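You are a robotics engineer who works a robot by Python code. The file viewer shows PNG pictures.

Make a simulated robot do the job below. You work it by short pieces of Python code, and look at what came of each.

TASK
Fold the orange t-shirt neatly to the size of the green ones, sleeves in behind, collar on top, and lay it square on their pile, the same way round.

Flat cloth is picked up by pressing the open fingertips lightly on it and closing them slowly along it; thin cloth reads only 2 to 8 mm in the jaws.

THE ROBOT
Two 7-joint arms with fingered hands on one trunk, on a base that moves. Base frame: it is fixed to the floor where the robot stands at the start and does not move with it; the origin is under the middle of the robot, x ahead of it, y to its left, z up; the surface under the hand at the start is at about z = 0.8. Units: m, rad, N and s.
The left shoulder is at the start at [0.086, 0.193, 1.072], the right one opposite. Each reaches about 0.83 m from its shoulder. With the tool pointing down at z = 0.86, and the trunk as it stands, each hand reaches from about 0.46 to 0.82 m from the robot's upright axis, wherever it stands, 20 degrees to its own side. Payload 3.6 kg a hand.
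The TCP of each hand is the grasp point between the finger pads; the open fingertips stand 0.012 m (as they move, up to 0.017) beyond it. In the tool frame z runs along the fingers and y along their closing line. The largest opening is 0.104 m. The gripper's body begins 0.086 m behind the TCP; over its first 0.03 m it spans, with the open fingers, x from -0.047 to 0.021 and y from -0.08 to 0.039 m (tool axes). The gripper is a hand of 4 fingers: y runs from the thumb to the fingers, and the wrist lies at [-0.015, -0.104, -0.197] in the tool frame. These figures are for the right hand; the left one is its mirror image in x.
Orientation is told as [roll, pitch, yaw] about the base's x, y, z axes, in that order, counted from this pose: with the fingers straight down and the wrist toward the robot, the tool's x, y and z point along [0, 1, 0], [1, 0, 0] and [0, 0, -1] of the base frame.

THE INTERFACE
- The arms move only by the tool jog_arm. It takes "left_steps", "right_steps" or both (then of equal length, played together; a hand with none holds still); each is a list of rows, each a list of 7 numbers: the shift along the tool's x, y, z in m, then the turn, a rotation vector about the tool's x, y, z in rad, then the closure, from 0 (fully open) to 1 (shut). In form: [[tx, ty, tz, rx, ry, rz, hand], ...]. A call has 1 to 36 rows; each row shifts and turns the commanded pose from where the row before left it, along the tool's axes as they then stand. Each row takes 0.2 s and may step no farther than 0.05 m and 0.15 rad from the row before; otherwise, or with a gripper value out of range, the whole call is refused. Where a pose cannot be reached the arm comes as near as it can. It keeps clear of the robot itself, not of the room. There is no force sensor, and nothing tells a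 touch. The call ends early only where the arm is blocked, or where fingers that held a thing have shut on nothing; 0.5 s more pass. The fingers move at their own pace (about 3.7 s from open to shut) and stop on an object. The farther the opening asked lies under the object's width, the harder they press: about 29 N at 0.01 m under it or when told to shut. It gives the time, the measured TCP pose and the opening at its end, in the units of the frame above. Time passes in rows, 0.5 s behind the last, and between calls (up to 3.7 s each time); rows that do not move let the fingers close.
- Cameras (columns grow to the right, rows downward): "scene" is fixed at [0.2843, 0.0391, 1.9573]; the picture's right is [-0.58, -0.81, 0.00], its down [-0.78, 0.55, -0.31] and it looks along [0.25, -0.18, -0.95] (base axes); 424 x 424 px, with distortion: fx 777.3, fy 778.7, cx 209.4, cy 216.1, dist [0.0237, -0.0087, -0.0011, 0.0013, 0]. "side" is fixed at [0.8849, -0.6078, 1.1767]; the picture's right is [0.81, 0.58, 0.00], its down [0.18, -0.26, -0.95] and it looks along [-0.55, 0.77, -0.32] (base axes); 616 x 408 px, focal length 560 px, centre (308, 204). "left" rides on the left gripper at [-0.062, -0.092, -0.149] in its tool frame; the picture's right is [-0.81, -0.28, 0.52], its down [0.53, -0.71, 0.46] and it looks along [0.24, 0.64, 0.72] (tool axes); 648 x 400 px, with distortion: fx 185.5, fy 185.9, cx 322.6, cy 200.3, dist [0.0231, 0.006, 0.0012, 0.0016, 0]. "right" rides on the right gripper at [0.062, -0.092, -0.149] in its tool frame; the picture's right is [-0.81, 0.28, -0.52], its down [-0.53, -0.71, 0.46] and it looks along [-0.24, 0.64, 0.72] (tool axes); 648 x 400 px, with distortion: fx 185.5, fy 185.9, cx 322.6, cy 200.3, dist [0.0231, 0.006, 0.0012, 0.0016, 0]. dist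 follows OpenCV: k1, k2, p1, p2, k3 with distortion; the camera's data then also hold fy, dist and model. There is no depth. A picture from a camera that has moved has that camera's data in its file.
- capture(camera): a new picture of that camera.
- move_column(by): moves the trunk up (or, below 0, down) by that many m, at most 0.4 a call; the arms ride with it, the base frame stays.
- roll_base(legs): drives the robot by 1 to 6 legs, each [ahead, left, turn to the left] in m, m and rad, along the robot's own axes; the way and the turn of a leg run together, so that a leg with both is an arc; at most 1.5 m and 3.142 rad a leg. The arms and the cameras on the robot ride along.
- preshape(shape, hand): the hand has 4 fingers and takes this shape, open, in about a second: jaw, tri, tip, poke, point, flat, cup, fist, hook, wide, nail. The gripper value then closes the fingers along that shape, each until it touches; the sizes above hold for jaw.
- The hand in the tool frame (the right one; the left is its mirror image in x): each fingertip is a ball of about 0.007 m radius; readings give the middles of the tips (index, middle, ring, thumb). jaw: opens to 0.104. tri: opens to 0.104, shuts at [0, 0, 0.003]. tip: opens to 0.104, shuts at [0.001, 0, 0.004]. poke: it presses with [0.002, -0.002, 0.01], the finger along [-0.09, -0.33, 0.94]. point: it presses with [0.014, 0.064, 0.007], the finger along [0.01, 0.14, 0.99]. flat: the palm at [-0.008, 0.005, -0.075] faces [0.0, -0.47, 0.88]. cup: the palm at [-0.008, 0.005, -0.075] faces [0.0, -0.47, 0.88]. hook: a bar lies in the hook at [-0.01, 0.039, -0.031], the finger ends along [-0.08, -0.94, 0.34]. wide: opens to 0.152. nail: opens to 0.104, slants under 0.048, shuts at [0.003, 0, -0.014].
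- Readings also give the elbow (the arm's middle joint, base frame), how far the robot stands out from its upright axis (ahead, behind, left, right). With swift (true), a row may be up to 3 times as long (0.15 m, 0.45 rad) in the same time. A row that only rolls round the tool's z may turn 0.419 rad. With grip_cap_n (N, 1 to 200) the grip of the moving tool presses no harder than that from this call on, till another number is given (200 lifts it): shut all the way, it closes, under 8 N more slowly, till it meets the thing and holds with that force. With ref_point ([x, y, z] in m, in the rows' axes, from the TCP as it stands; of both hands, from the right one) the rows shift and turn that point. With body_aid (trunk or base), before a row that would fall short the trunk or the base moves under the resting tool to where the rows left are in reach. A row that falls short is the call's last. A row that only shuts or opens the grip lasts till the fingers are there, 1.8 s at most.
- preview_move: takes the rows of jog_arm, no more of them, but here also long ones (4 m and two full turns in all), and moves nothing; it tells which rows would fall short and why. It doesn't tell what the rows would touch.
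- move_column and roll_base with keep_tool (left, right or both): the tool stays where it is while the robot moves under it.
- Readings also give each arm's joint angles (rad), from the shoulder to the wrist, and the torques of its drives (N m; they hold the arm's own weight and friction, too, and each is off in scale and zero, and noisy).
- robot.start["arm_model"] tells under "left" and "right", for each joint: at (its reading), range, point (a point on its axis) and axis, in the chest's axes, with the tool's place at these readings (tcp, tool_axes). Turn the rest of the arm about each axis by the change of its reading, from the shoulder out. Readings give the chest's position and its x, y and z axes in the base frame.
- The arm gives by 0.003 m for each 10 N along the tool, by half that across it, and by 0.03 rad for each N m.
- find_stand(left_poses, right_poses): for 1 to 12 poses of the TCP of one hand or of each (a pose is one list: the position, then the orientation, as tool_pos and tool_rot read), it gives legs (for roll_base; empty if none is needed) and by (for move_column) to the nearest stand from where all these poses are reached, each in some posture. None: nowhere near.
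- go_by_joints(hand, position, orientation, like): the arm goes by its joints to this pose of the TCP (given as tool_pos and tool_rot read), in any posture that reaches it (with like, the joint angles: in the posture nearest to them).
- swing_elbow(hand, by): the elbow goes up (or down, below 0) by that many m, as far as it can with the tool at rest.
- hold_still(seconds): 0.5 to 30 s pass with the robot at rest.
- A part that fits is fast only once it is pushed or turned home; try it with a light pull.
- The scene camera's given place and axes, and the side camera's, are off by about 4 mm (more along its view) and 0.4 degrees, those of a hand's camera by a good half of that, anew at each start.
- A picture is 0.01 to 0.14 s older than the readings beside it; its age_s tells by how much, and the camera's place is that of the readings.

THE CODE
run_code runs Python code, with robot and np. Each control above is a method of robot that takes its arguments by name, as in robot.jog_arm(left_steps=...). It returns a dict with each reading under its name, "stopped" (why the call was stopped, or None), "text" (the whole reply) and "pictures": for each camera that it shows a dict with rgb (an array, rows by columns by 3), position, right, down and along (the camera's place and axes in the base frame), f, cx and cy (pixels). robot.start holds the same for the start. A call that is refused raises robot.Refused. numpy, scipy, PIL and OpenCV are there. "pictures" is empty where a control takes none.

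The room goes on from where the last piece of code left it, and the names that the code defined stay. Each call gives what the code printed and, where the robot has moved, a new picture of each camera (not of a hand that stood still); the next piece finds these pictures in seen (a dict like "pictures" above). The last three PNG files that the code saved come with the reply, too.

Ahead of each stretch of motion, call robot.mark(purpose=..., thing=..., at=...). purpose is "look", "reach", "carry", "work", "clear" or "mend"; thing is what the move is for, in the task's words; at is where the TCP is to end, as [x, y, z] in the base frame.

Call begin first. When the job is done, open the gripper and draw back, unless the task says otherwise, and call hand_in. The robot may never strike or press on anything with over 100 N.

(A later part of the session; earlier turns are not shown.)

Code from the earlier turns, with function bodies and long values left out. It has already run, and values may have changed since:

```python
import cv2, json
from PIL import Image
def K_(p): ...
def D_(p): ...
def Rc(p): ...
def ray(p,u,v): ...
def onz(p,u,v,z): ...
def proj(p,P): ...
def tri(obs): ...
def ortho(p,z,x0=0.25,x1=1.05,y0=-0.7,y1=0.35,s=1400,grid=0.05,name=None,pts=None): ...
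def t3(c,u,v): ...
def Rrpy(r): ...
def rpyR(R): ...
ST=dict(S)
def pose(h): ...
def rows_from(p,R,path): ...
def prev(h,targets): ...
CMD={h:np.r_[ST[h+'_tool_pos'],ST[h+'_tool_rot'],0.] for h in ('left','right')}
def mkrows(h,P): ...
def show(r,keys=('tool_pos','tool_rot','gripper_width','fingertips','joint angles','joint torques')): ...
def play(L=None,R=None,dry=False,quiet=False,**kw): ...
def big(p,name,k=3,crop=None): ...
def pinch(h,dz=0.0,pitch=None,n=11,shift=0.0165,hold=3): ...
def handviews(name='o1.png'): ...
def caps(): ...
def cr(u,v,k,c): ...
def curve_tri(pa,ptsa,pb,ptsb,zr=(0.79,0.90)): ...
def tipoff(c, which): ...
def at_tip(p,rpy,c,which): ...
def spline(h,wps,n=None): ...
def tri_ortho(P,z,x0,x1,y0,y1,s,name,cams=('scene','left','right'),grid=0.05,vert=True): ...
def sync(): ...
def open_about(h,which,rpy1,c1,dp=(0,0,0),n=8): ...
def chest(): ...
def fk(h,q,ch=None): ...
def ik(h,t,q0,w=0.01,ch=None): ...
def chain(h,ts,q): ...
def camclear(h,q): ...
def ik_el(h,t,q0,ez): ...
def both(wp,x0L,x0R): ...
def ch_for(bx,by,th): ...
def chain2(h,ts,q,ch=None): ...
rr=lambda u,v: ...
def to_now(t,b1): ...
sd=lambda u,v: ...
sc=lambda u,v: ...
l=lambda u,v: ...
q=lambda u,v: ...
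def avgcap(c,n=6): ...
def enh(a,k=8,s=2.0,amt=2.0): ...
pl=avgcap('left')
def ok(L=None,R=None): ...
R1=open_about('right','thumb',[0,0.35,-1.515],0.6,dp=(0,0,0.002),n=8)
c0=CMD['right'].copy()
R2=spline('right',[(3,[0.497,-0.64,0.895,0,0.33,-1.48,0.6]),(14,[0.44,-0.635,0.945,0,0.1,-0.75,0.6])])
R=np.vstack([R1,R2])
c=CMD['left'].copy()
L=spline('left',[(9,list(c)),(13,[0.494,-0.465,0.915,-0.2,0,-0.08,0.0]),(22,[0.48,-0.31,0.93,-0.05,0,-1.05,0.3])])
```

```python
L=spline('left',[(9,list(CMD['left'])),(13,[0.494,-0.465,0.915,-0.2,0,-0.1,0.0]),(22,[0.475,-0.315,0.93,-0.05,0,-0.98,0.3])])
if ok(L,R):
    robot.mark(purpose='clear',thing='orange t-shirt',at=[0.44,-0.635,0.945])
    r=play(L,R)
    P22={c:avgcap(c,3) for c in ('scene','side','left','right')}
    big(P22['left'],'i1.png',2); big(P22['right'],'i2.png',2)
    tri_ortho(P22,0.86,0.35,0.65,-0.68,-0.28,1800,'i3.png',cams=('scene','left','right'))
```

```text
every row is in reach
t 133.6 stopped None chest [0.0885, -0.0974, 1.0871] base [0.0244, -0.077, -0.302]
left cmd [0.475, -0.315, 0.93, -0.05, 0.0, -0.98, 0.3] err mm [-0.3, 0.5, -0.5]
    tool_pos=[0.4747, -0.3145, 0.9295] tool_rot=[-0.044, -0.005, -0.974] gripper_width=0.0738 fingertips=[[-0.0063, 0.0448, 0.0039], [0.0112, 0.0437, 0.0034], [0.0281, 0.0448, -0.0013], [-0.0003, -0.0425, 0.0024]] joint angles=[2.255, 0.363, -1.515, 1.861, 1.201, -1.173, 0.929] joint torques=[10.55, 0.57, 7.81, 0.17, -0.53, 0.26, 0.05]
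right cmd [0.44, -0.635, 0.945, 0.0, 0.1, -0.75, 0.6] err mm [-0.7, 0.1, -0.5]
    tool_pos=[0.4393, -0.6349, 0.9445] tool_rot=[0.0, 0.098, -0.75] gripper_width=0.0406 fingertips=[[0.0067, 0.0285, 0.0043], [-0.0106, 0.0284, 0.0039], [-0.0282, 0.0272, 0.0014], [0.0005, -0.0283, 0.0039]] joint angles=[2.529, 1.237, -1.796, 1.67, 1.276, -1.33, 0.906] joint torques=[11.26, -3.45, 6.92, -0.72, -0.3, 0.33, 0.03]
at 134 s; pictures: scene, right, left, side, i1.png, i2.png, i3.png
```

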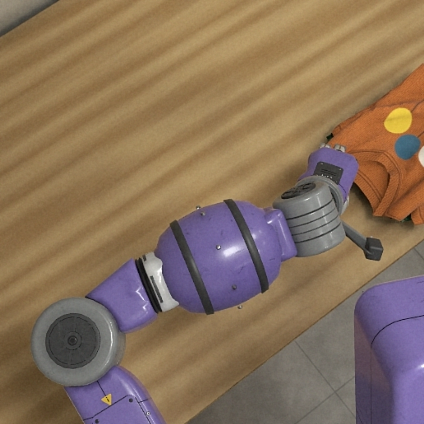

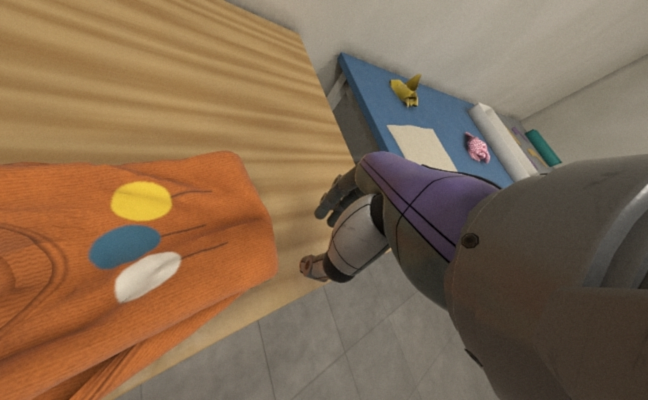

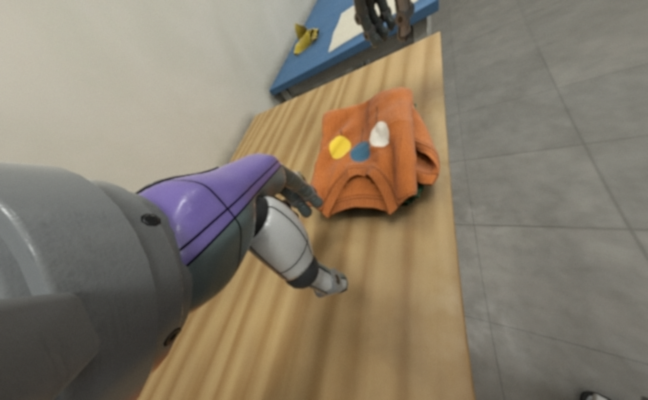

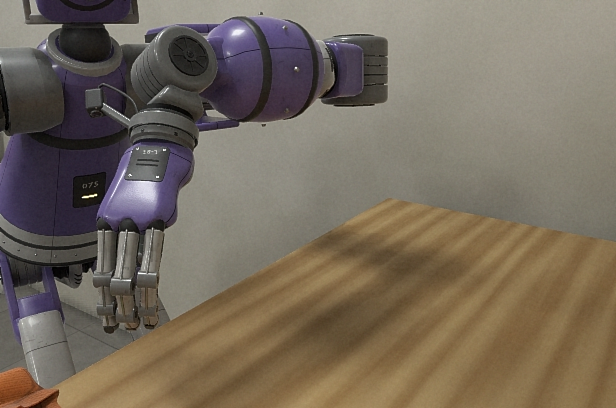

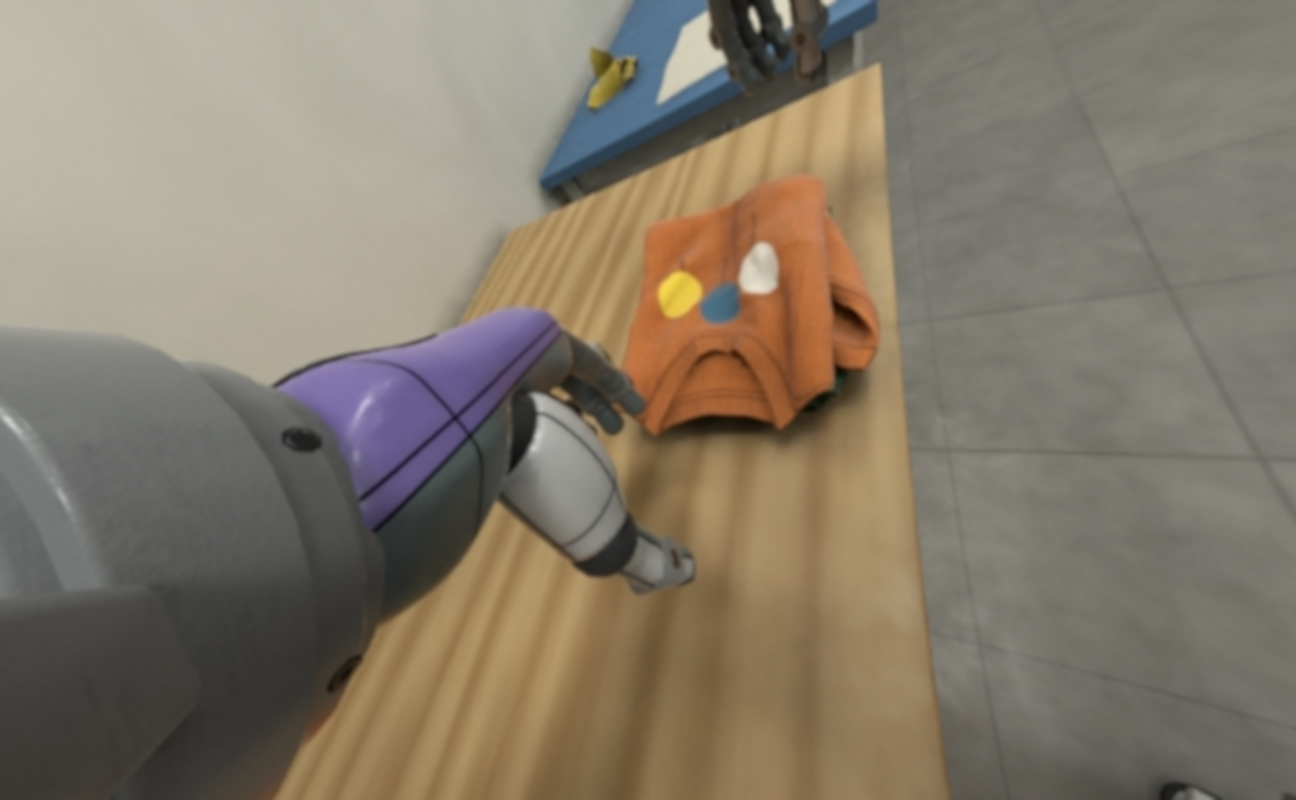

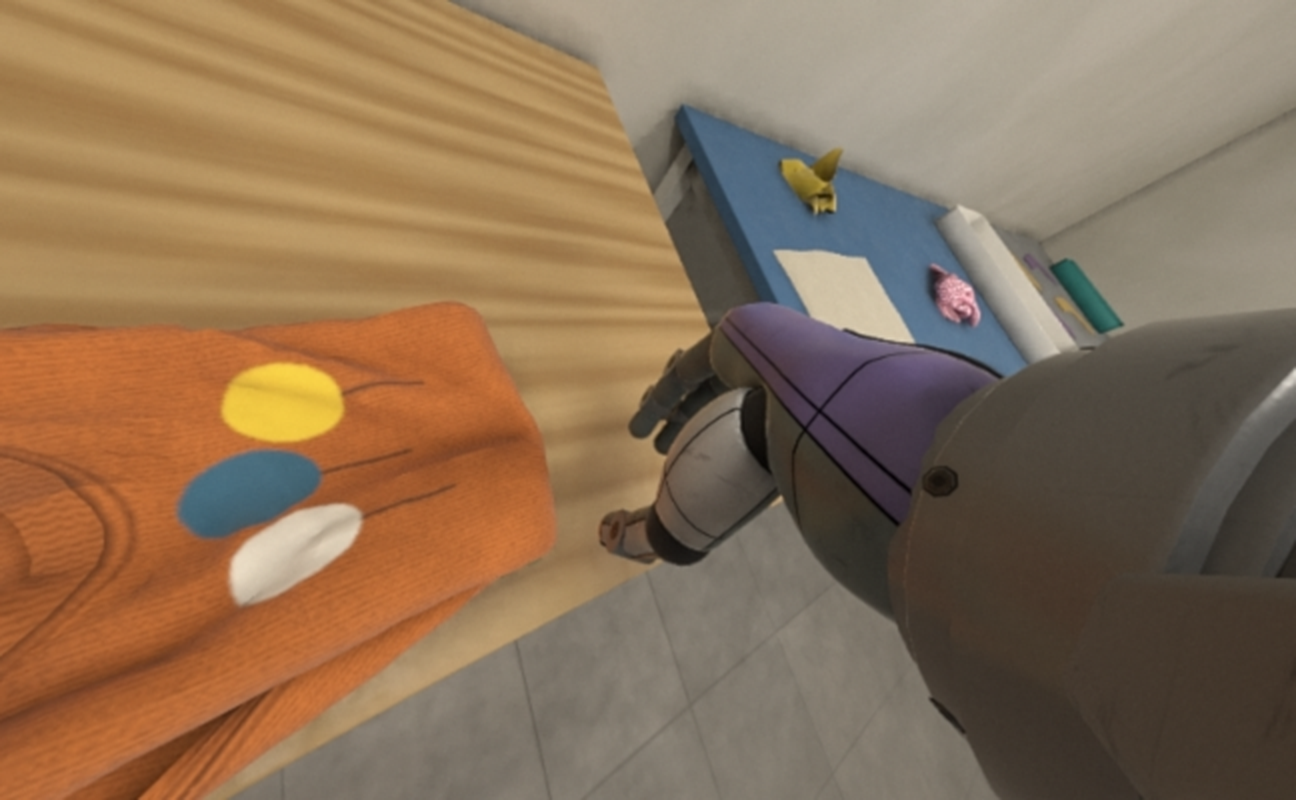

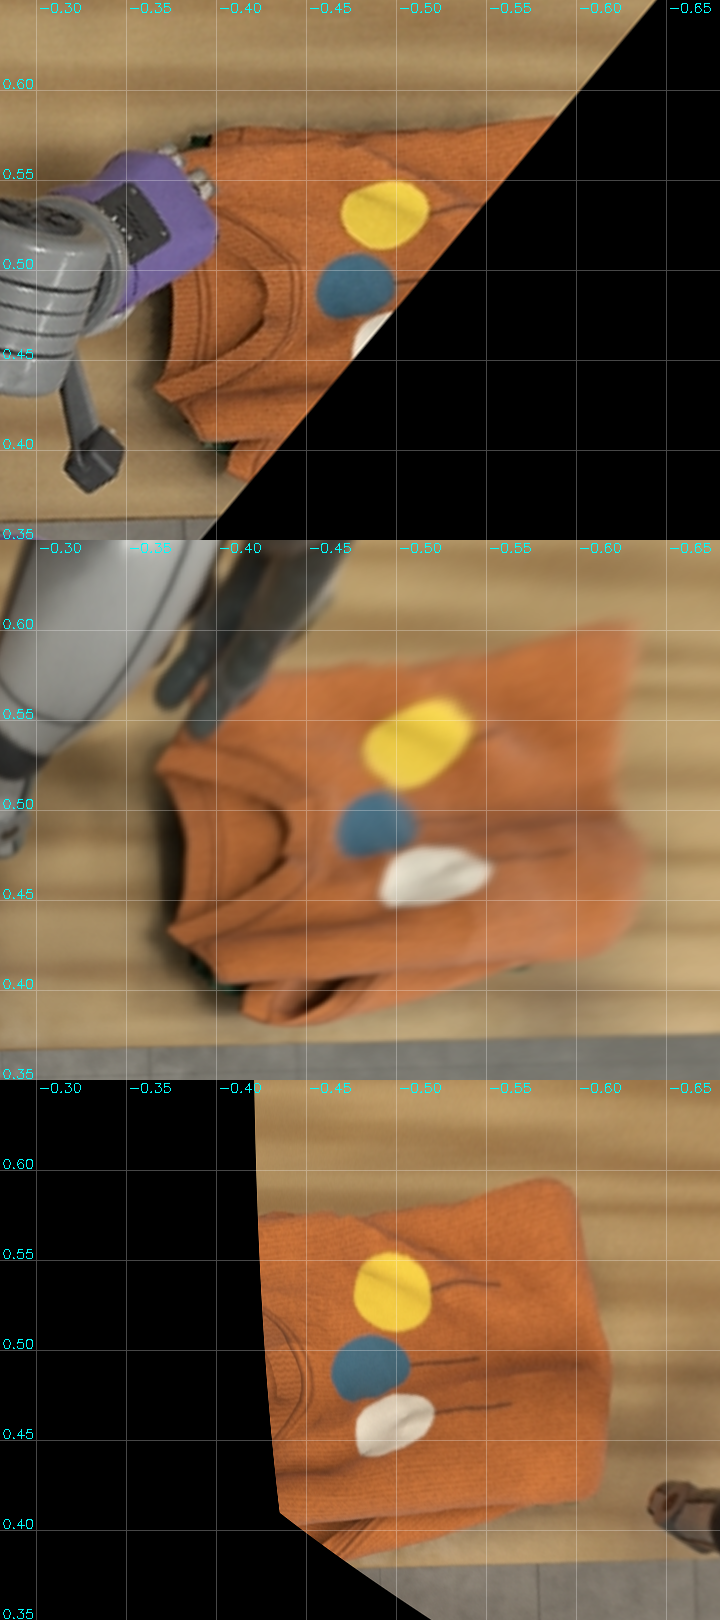

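```python
Image.fromarray(enh(P22['left']['rgb'][75:235,300:460],8,1.5,1.5)).save('j1.png')
Image.fromarray(enh(P22['right']['rgb'][140:400,0:300],4,1.5,1.0)).save('j2.png')
Image.fromarray(enh(P22['scene']['rgb'][55:235,315:424],7,1.5,1.0)).save('j3.png')
for c in P22: print(c,P22[c]['position'])
```

```text
scene [0.2843 0.0391 1.9573]
side [ 0.8849 -0.6078  1.1767]
left [ 0.3772 -0.2694  1.0807]
right [ 0.4252 -0.5372  1.1013]
at 134 s; pictures: j1.png, j2.png, j3.png
```

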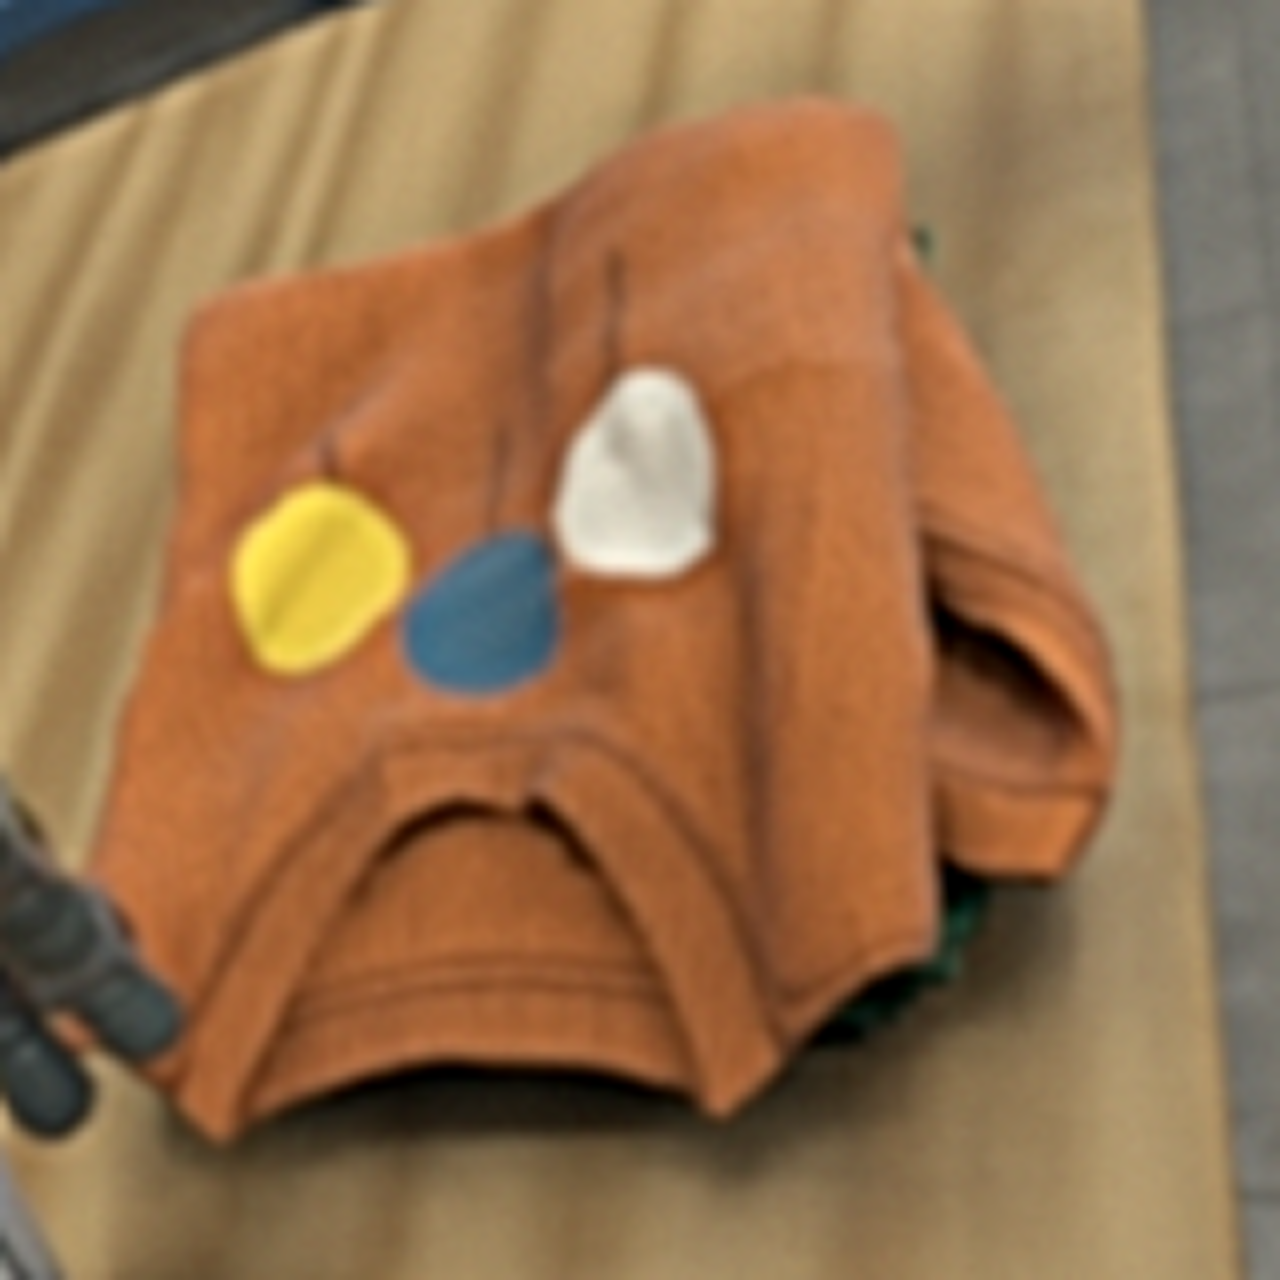

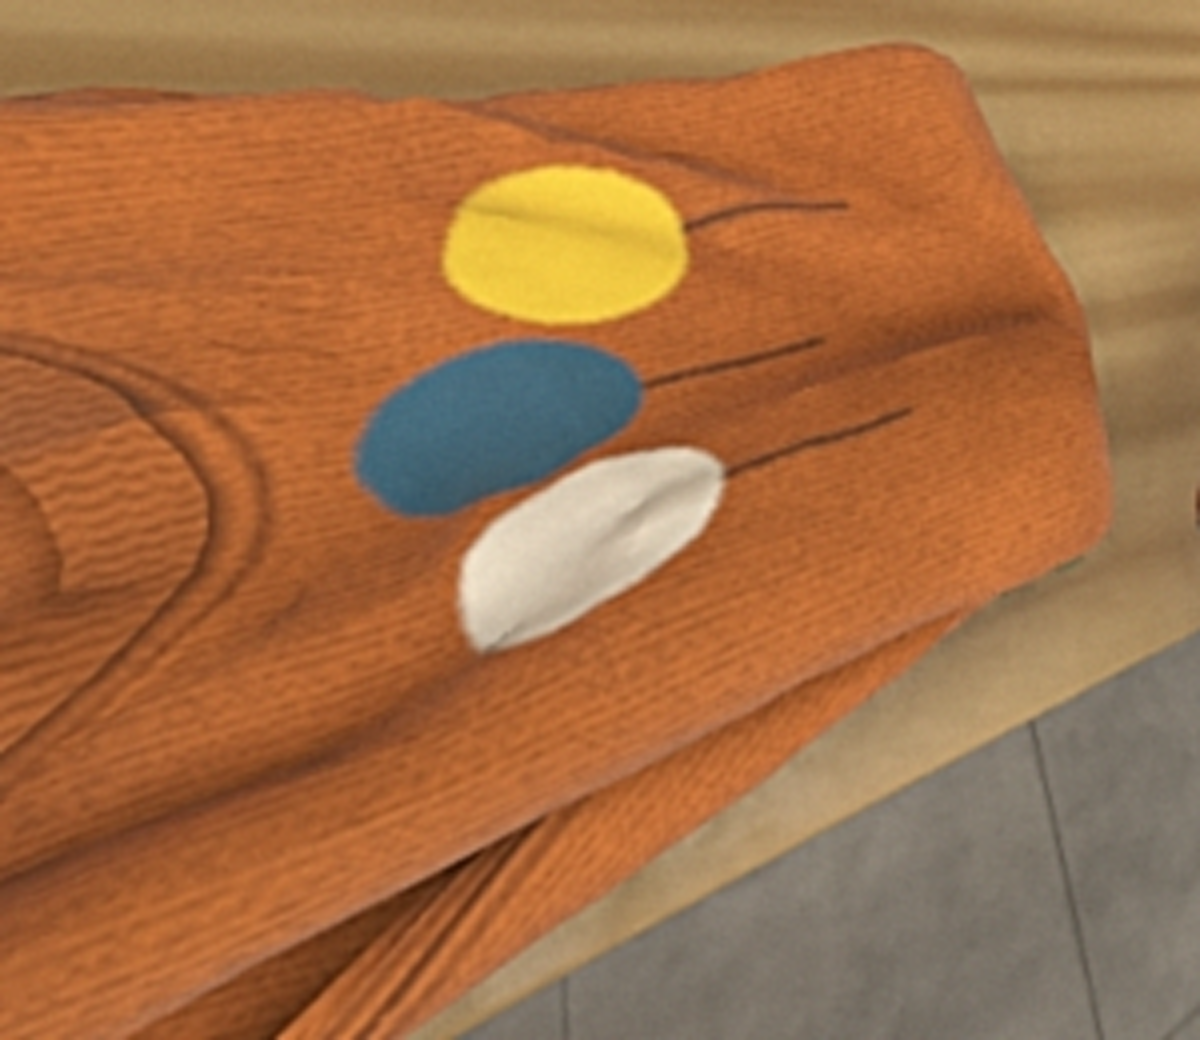

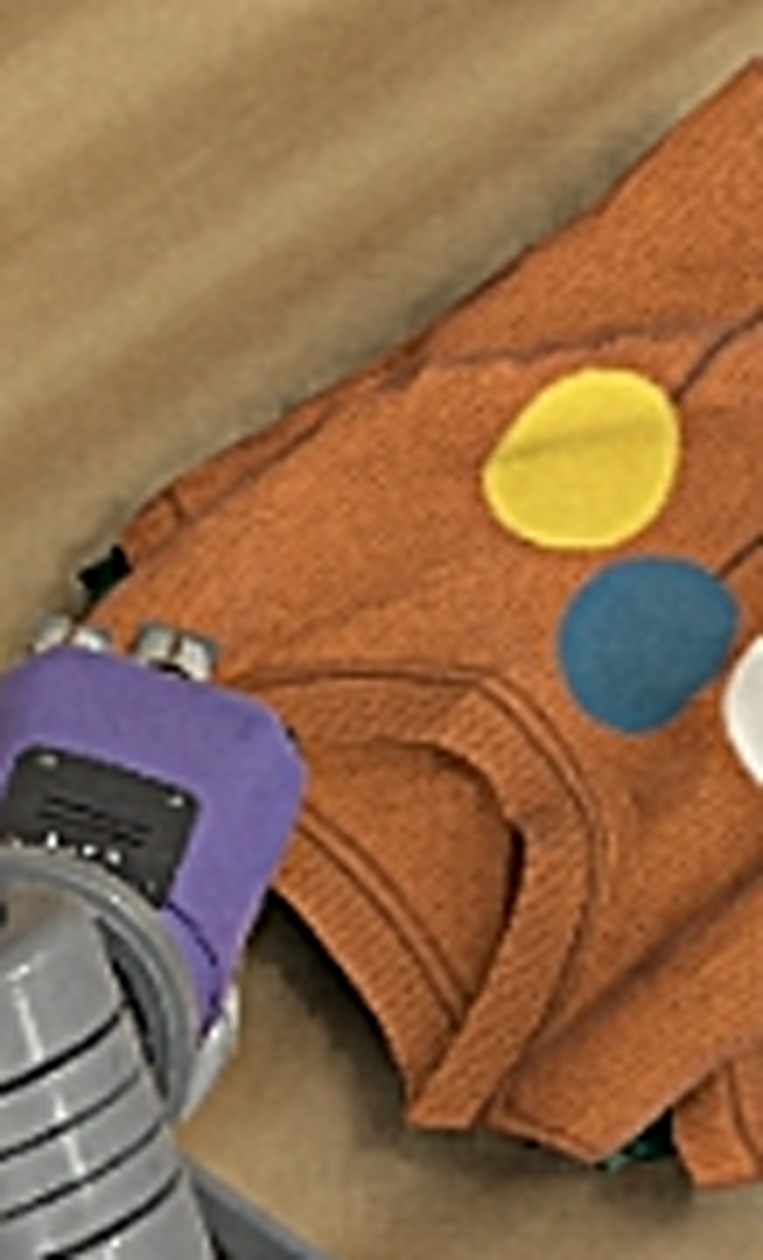

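```python
l2=lambda u,v:(P22['left'],)+cr(u,v,8,(300,75)); r2=lambda u,v:(P22['right'],)+cr(u,v,4,(0,140)); s2=lambda u,v:(P22['scene'],)+cr(u,v,7,(315,55))
l1=lambda u,v:(pl,)+cr(u,v,6,(350,235))
for n,o in [('near tip',[l2(720,1115),s2(410,1122)]),('near sh',[l2(935,945),s2(595,1158)]),('hem corner',[l2(1058,875),s2(695,1185)]),('hem corner b',[l2(1058,875),l1(205,803)]),('hemline corner',[l2(1103,795),l1(297,820)]),
  ('bstr',[l2(505,430),r2(822,341)]),('wstr',[l2(617,252),r2(911,410)]),('wstr top',[l2(615,372),r2(724,475)]),('ystr top',[l2(328,482),r2(686,228)]),('farfold',[l2(195,315),r2(935,50)]),('nearfold',[l2(880,110),r2(1105,530)]),('seam in',[l2(925,510),r2(550,818)]),('collar bottom',[l2(490,735),r2(268,500)]),('fold mid',[l2(550,205),r2(1080,310)])]:
    X,e=tri(o); print(n,X.round(3),e)
print('far tip',onz(*l2(222,1140),0.85).round(3))
for z in (0.84,0.85,0.86,0.87): print(z,'flap outer',onz(*l2(1115,690),z).round(3), 'seam mid',onz(*l2(1030,575),z).round(3),onz(*l1(560,690),z).round(3))
```

```text
near tip [ 0.43  -0.36   0.881] [0.0032, 0.0032]
near sh [ 0.399 -0.373  0.908] [0.0012, 0.0012]
hem corner [ 0.386 -0.392  0.893] [0.0002, 0.0002]
hem corner b [ 0.389 -0.416  0.857] [0.0008, 0.0008]
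hemline corner [ 0.383 -0.429  0.859] [0.0011, 0.0011]
bstr [ 0.496 -0.546  0.859] [0.0003, 0.0003]
wstr [ 0.466 -0.561  0.883] [0.0001, 0.0001]
wstr top [ 0.461 -0.523  0.884] [0.0002, 0.0002]
ystr top [ 0.527 -0.521  0.877] [0.0008, 0.0008]
farfold [ 0.577 -0.587  0.884] [0.0006, 0.0006]
nearfold [ 0.421 -0.608  0.866] [0.0001, 0.0001]
seam in [ 0.407 -0.49   0.865] [0.0006, 0.0006]
collar bottom [ 0.483 -0.454  0.862] [0.0007, 0.0007]
fold mid [ 0.492 -0.618  0.863] [0.0026, 0.0026]
far tip [ 0.53  -0.371  0.85 ]
0.84 flap outer [ 0.38  -0.464  0.84 ] seam mid [ 0.393 -0.494  0.84 ] [ 0.385 -0.47   0.84 ]
0.85 flap outer [ 0.38  -0.456  0.85 ] seam mid [ 0.393 -0.484  0.85 ] [ 0.386 -0.471  0.85 ]
0.86 flap outer [ 0.38  -0.448  0.86 ] seam mid [ 0.392 -0.475  0.86 ] [ 0.386 -0.472  0.86 ]
0.87 flap outer [ 0.38 -0.44  0.87] seam mid [ 0.391 -0.466  0.87 ] [ 0.387 -0.474  0.87 ]
at 134 s; pictures: none, as the robot has not moved
```

```python
for pitch,yaw in [(-0.65,0.1),(-0.55,0.1),(-0.65,0.3),(-0.45,0.0)]:
    R=spline('right',[(6,[0.365,-0.55,0.925,0,pitch*0.35,-0.3,0.85]),(12,[0.350,-0.447,0.858,0,pitch,yaw,1.0]),(14,[0.36,-0.442,0.853,0,pitch,yaw,1.0]),(21,[0.40,-0.44,0.853,0,pitch,yaw,1.0])])
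    print(pitch,yaw); play(None,R,dry=True)
q=chain2('right',R[[2,5,8,11,14,20]],np.array(ST['right_joint angles']))
```

```text
-0.65 0.1
right_steps 21 max step 0.026 0.127
every row is in reach
right fingertips at the last pose, as now bent (base frame): [[0.424, -0.432, 0.866], [0.426, -0.448, 0.866], [0.426, -0.466, 0.869], [0.38, -0.442, 0.833]]
-0.55 0.1
right_steps 21 max step 0.026 0.117
every row is in reach
right fingertips at the last pose, as now bent (base frame): [[0.425, -0.431, 0.864], [0.427, -0.448, 0.864], [0.427, -0.465, 0.867], [0.378, -0.442, 0.836]]
-0.65 0.3
right_steps 21 max step 0.026 0.162
every row is in reach
right fingertips at the last pose, as now bent (base frame): [[0.422, -0.427, 0.866], [0.427, -0.443, 0.866], [0.43, -0.46, 0.869], [0.38, -0.446, 0.833]]
-0.45 0.0
right_steps 21 max step 0.026 0.114
right hand would fall short: row 10, 11, 12 (row 10: joint 4 at its end (1 is at the shoulder); short by 0.01 m and 0.035 rad; another posture of the arm reaches the last pose; with body_aid the robot looks for a place from which the rows are in reach)
right fingertips at the last pose, as now bent (base frame): [[0.427, -0.434, 0.861], [0.427, -0.451, 0.861], [0.426, -0.468, 0.864], [0.376, -0.44, 0.838]]
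[ 0.41 -0.6   0.94  0.    0.01 -0.57  0.72] q [ 2.54  1.42 -1.79  1.95  1.21 -1.25  0.85] e 0.0 el [ 0.03 -0.6   1.1 ] wr [ 0.31 -0.56  1.14] (0.092, -0.052)
[ 0.36 -0.55  0.92  0.   -0.16 -0.3   0.85] q [ 2.53  1.68 -1.81  2.28  1.13 -1.05  0.72] e 0.0 el [-0.05 -0.58  1.07] wr [ 0.23 -0.52  1.1 ] (0.092, -0.049)
[ 0.35 -0.49  0.89  0.   -0.34 -0.11  0.92] q [ 2.48  1.82 -1.99  2.49  0.82 -0.74  0.76] e 0.001 el [-0.09 -0.57  1.05] wr [ 0.19 -0.49  1.04] (0.092, -0.055)
[ 0.35 -0.45  0.86  0.   -0.45  0.    1.  ] q [ 2.55  1.87 -2.3   2.51  0.46 -0.52  0.88] e 0.01 el [-0.1  -0.56  1.03] wr [ 0.17 -0.47  0.99] (0.092, -0.058)
[ 0.37 -0.44  0.85  0.   -0.45  0.    1.  ] q [ 2.63  1.78 -2.41  2.51  0.32 -0.57  1.05] e 0.004 el [-0.07 -0.57  1.04] wr [ 0.19 -0.46  0.98] (0.092, -0.065)
[ 0.4  -0.44  0.85  0.   -0.45  0.    1.  ] q [ 2.63  1.59 -2.43  2.45  0.18 -0.61  1.3 ] e 0.001 el [-0.02 -0.59  1.06] wr [ 0.22 -0.46  0.99] (0.092, -0.073)
at 134 s; pictures: scene, side
```

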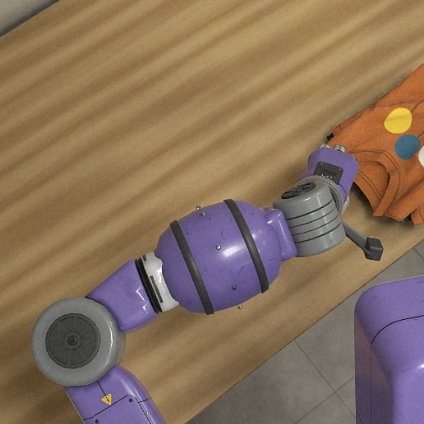

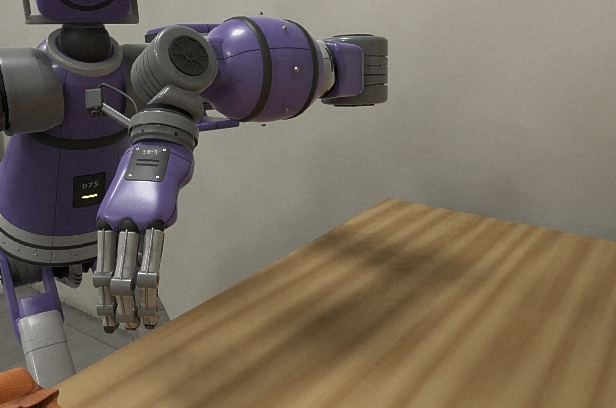

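```python
R=spline('right',[(6,[0.37,-0.555,0.925,0,-0.25,-0.25,0.85]),(13,[0.352,-0.445,0.855,0,-0.65,0.18,1.0])])
play(None,R,dry=True)
if ok(None,R):
    robot.mark(purpose='reach',thing='orange t-shirt',at=[0.352,-0.445,0.855])
    r=play(None,R)
    P23={c:avgcap(c,3) for c in ('scene','left','right')}
    Image.fromarray(enh(P23['left']['rgb'][65:235,300:520],6,1.5,1.5)).save('k1.png')
    Image.fromarray(enh(P23['right']['rgb'][100:330,180:460],5,1.5,1.0)).save('k2.png')
```

```text
right_steps 13 max step 0.0251 0.134
every row is in reach
right fingertips at the last pose, as now bent (base frame): [[0.376, -0.435, 0.868], [0.379, -0.451, 0.868], [0.38, -0.468, 0.871], [0.332, -0.449, 0.835]]
every row is in reach
t 136.7 stopped None chest [0.0885, -0.0973, 1.0877] base [0.0244, -0.077, -0.302]
left cmd [0.475, -0.315, 0.93, -0.05, 0.0, -0.98, 0.3] err mm [0.0, 0.5, -0.7]
    tool_pos=[0.475, -0.3145, 0.9293] tool_rot=[-0.045, -0.004, -0.983] gripper_width=0.0725 fingertips=[[-0.0063, 0.0442, 0.0039], [0.0112, 0.0437, 0.0034], [0.0281, 0.0448, -0.0013], [-0.0004, -0.0451, 0.0028]] joint angles=[2.251, 0.363, -1.515, 1.857, 1.206, -1.168, 0.916] joint torques=[10.68, 0.02, 7.58, -0.03, -0.59, 0.21, 0.1]
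right cmd [0.352, -0.445, 0.855, 0.0, -0.65, 0.18, 1.0] err mm [0.1, -0.3, -0.3]
    tool_pos=[0.3521, -0.4453, 0.8547] tool_rot=[0.0, -0.651, 0.175] gripper_width=0.0 fingertips=[[0.0064, 0.0052, 0.0038], [-0.0112, 0.0037, 0.0035], [-0.0272, 0.0043, -0.0002], [-0.0008, -0.006, 0.0027]] joint angles=[2.606, 1.986, -2.45, 2.417, 0.503, -0.129, 0.611] joint torques=[0.75, -4.27, 5.03, 3.97, 0.07, 0.81, 0.05]
at 137 s; pictures: scene, right, side, k1.png, k2.png
```

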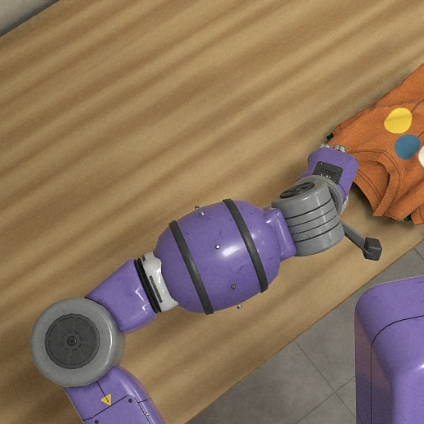

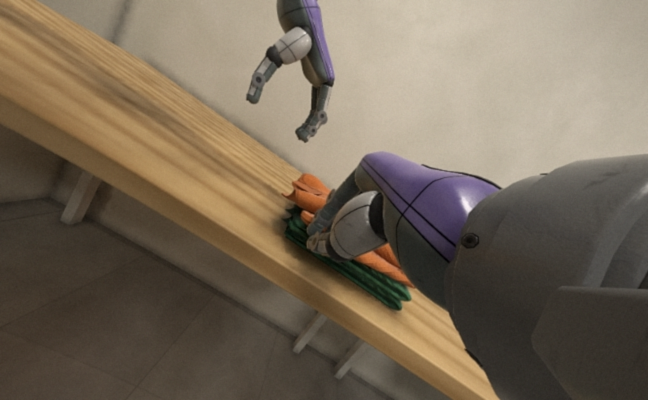

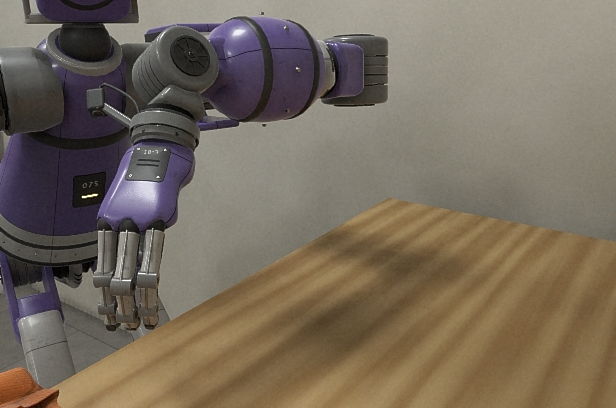

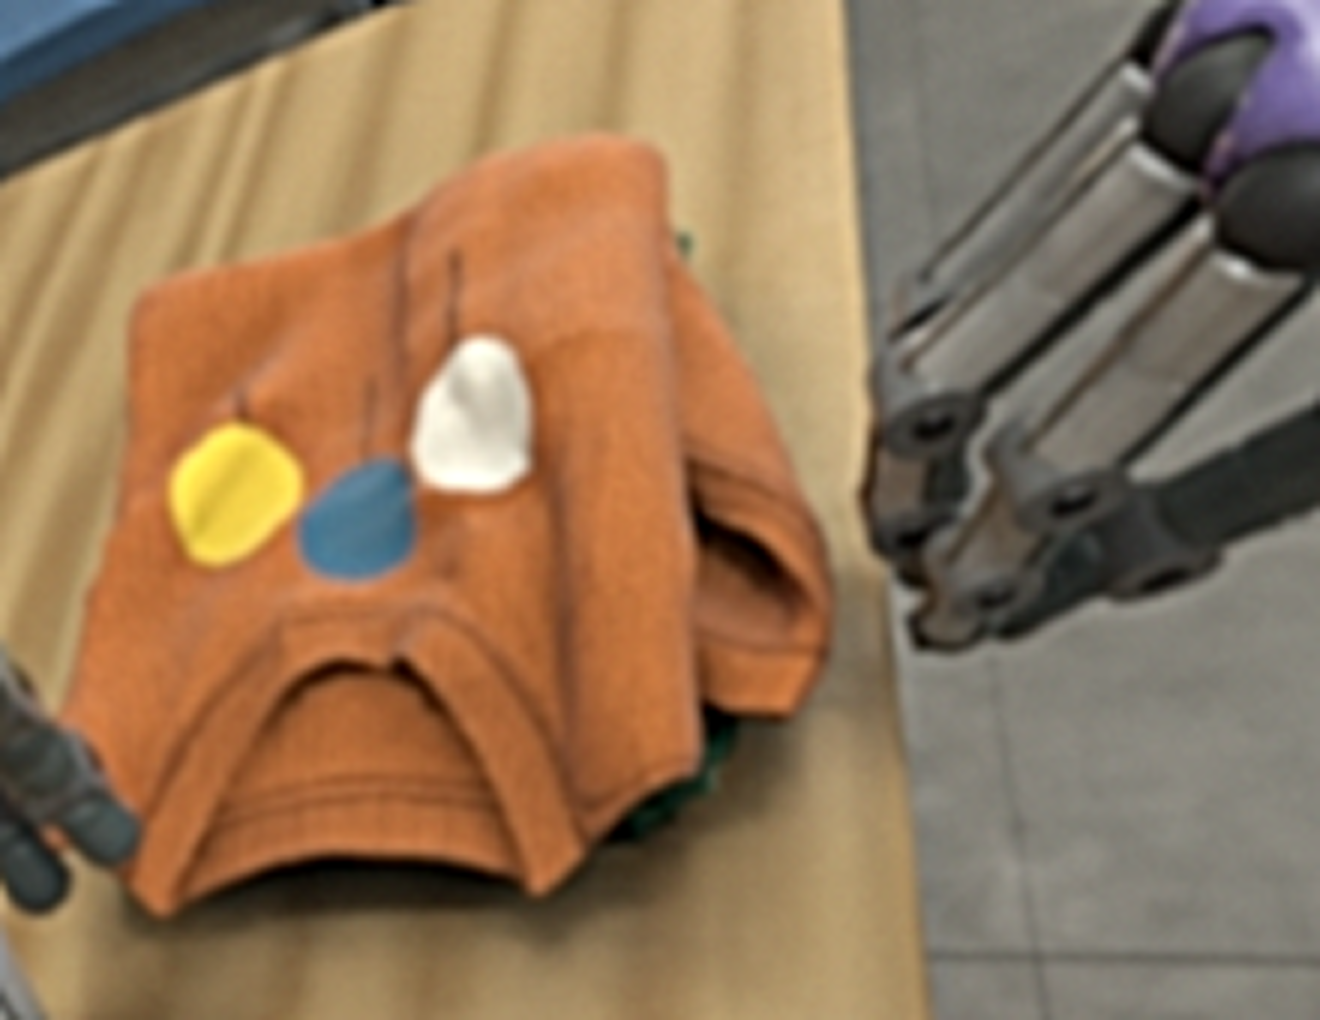

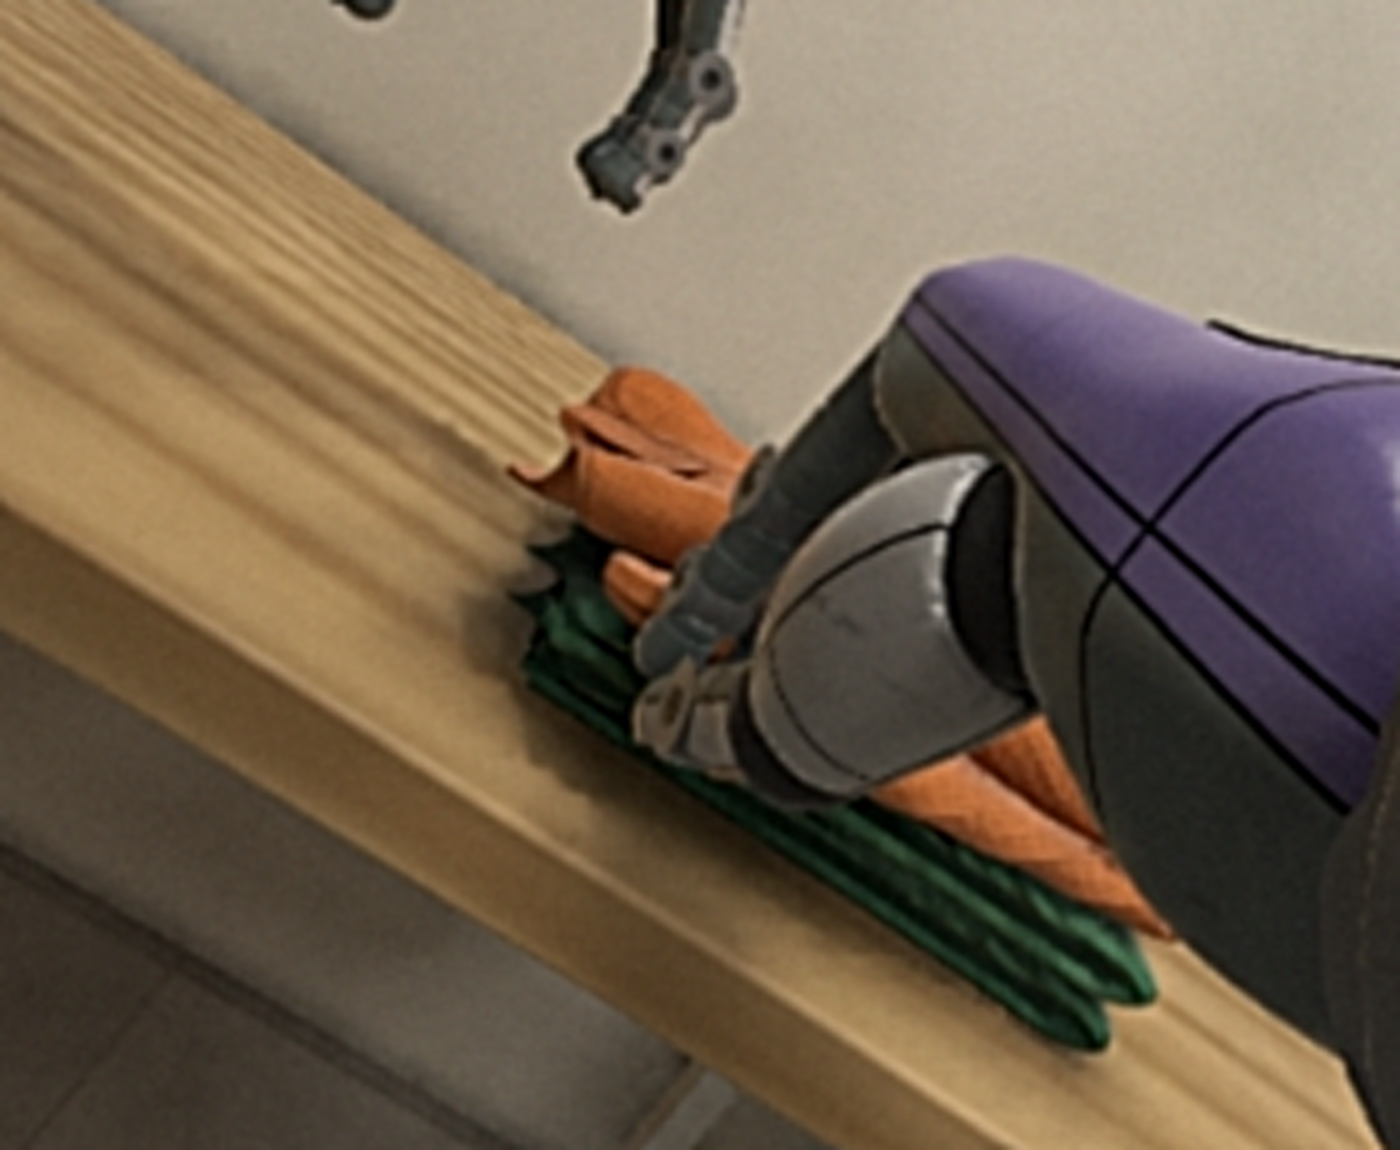

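```python
def sideortho(p,x,y0=-0.66,y1=-0.33,z0=0.78,z1=0.92,s=4000,name=None):
    Hh=int((z1-z0)*s);W=int((y1-y0)*s)
    Z,Y=np.meshgrid(z1-np.arange(Hh)/s,y1-np.arange(W)/s,indexing='ij')
    uv=proj(p,np.stack([np.full(Z.size,x),Y.ravel(),Z.ravel()],1)).astype(np.float32)
    im=cv2.remap(p['rgb'],uv[:,0].reshape(Hh,W),uv[:,1].reshape(Hh,W),cv2.INTER_CUBIC)
    im=np.clip(255*(im/255.)**0.75,0,255).astype(np.uint8); ov=im.copy()
    for z in np.arange(z0,z1,0.02):
        r_=int(round((z1-z)*s)); cv2.line(ov,(0,r_),(W,r_),(255,255,255),1)
        for a in (im,ov): cv2.putText(a,f'{z:.2f}',(2,r_-2),0,0.45,(0,255,255),1)
    for y in np.arange(y0,y1,0.02):
        c=int(round((y1-y)*s)); cv2.line(ov,(c,0),(c,Hh),(255,255,255),1)
        for a in (im,ov): cv2.putText(a,f'{y:.2f}',(c+2,12),0,0.45,(0,255,255),1)
    im=cv2.addWeighted(im,0.72,ov,0.28,0)
    if name: Image.fromarray(im).save(name)
    return im
Image.fromarray(np.vstack([sideortho(P23['right'],0.405),sideortho(P23['right'],0.385)])).save('k3.png'); print(P23['right']['position'])
```

```text
[ 0.1808 -0.4131  0.917 ]
at 137 s; pictures: k3.png
```

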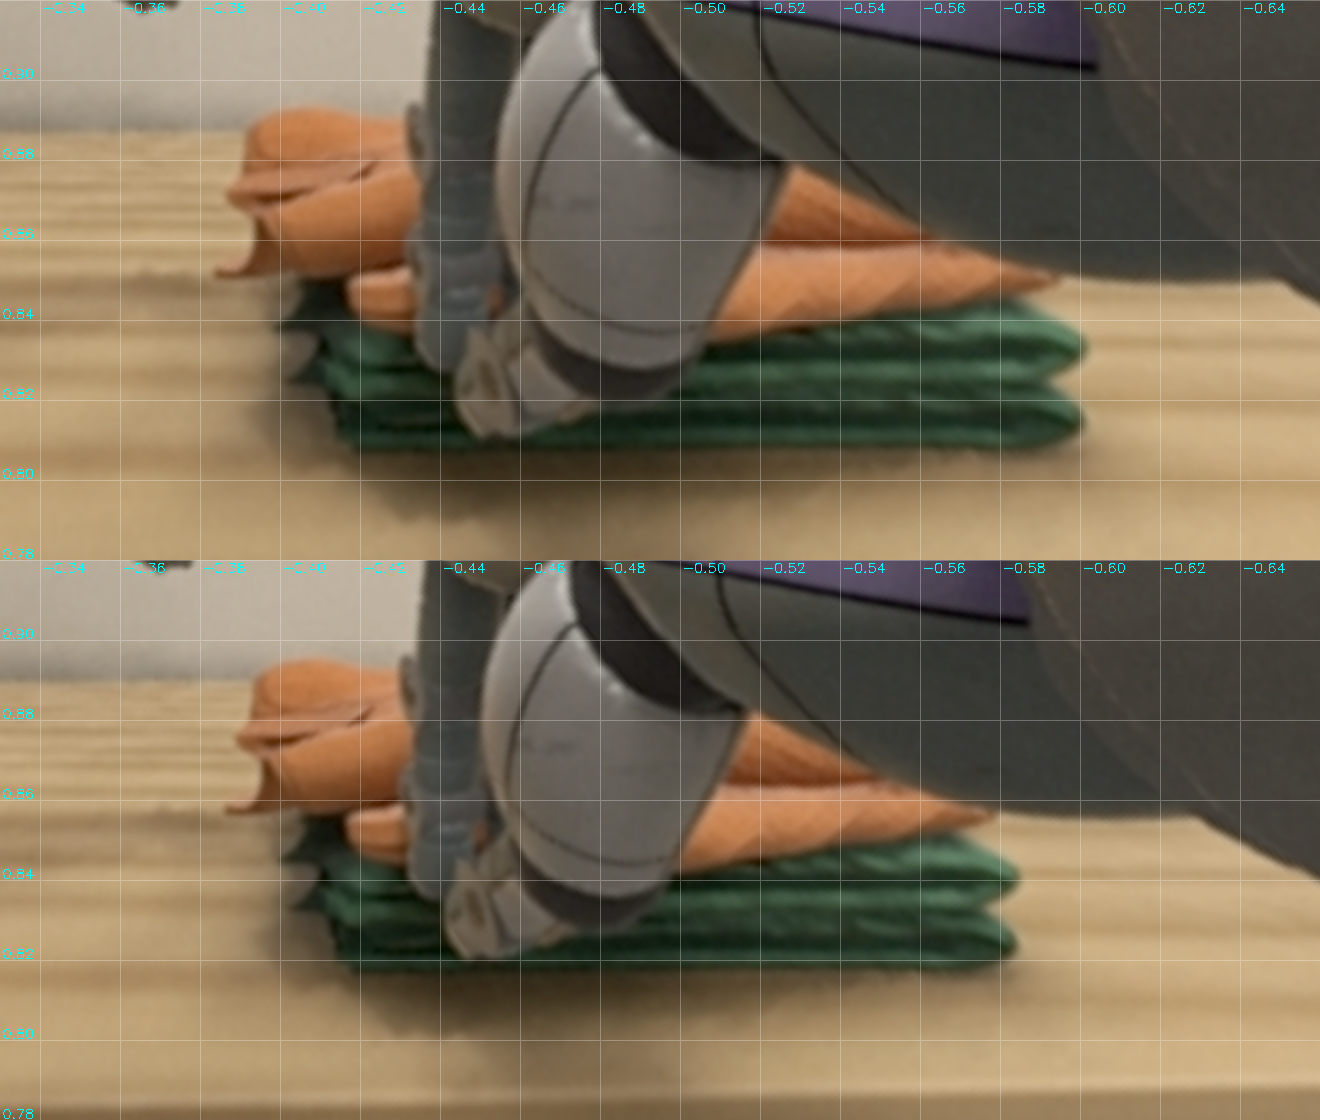

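```python
R=spline('right',[(9,[0.398,-0.442,0.8545,0,-0.72,0.12,1.0])])
if ok(None,R):
    robot.mark(purpose='work',thing='orange t-shirt',at=[0.398,-0.442,0.8545])
    r=play(None,R)
    P24={c:avgcap(c,3) for c in ('scene','left','right')}
    Image.fromarray(enh(P24['left']['rgb'][65:235,300:520],6,1.5,1.5)).save('m1.png')
    sideortho(P24['right'],0.405,name='m2.png')
```

```text
every row is in reach
t 138.9 stopped None chest [0.0886, -0.0974, 1.0869] base [0.0244, -0.077, -0.302]
left cmd [0.475, -0.315, 0.93, -0.05, 0.0, -0.98, 0.3] err mm [-0.1, 0.6, -0.7]
    tool_pos=[0.4749, -0.3144, 0.9293] tool_rot=[-0.045, -0.004, -0.983] gripper_width=0.0725 fingertips=[[-0.0063, 0.0442, 0.0039], [0.0112, 0.0437, 0.0034], [0.0281, 0.0448, -0.0013], [-0.0004, -0.0451, 0.0028]] joint angles=[2.253, 0.363, -1.515, 1.857, 1.208, -1.169, 0.916] joint torques=[10.85, 0.39, 7.96, -0.4, -0.62, 0.27, 0.1]
right cmd [0.398, -0.442, 0.8545, 0.0, -0.72, 0.12, 1.0] err mm [-0.3, -0.3, -0.3]
    tool_pos=[0.3977, -0.4423, 0.8542] tool_rot=[0.005, -0.717, 0.119] gripper_width=0.0 fingertips=[[0.0025, 0.006, 0.0036], [-0.0108, 0.0034, 0.0031], [-0.0281, -0.0011, 0.0], [-0.0022, -0.0012, 0.0013]] joint angles=[2.562, 1.698, -2.534, 2.363, -0.808, -0.363, 2.019] joint torques=[4.57, -3.77, 5.15, 3.38, -0.29, -0.57, 0.09]
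at 139 s; pictures: scene, right, side, m1.png, m2.png
```

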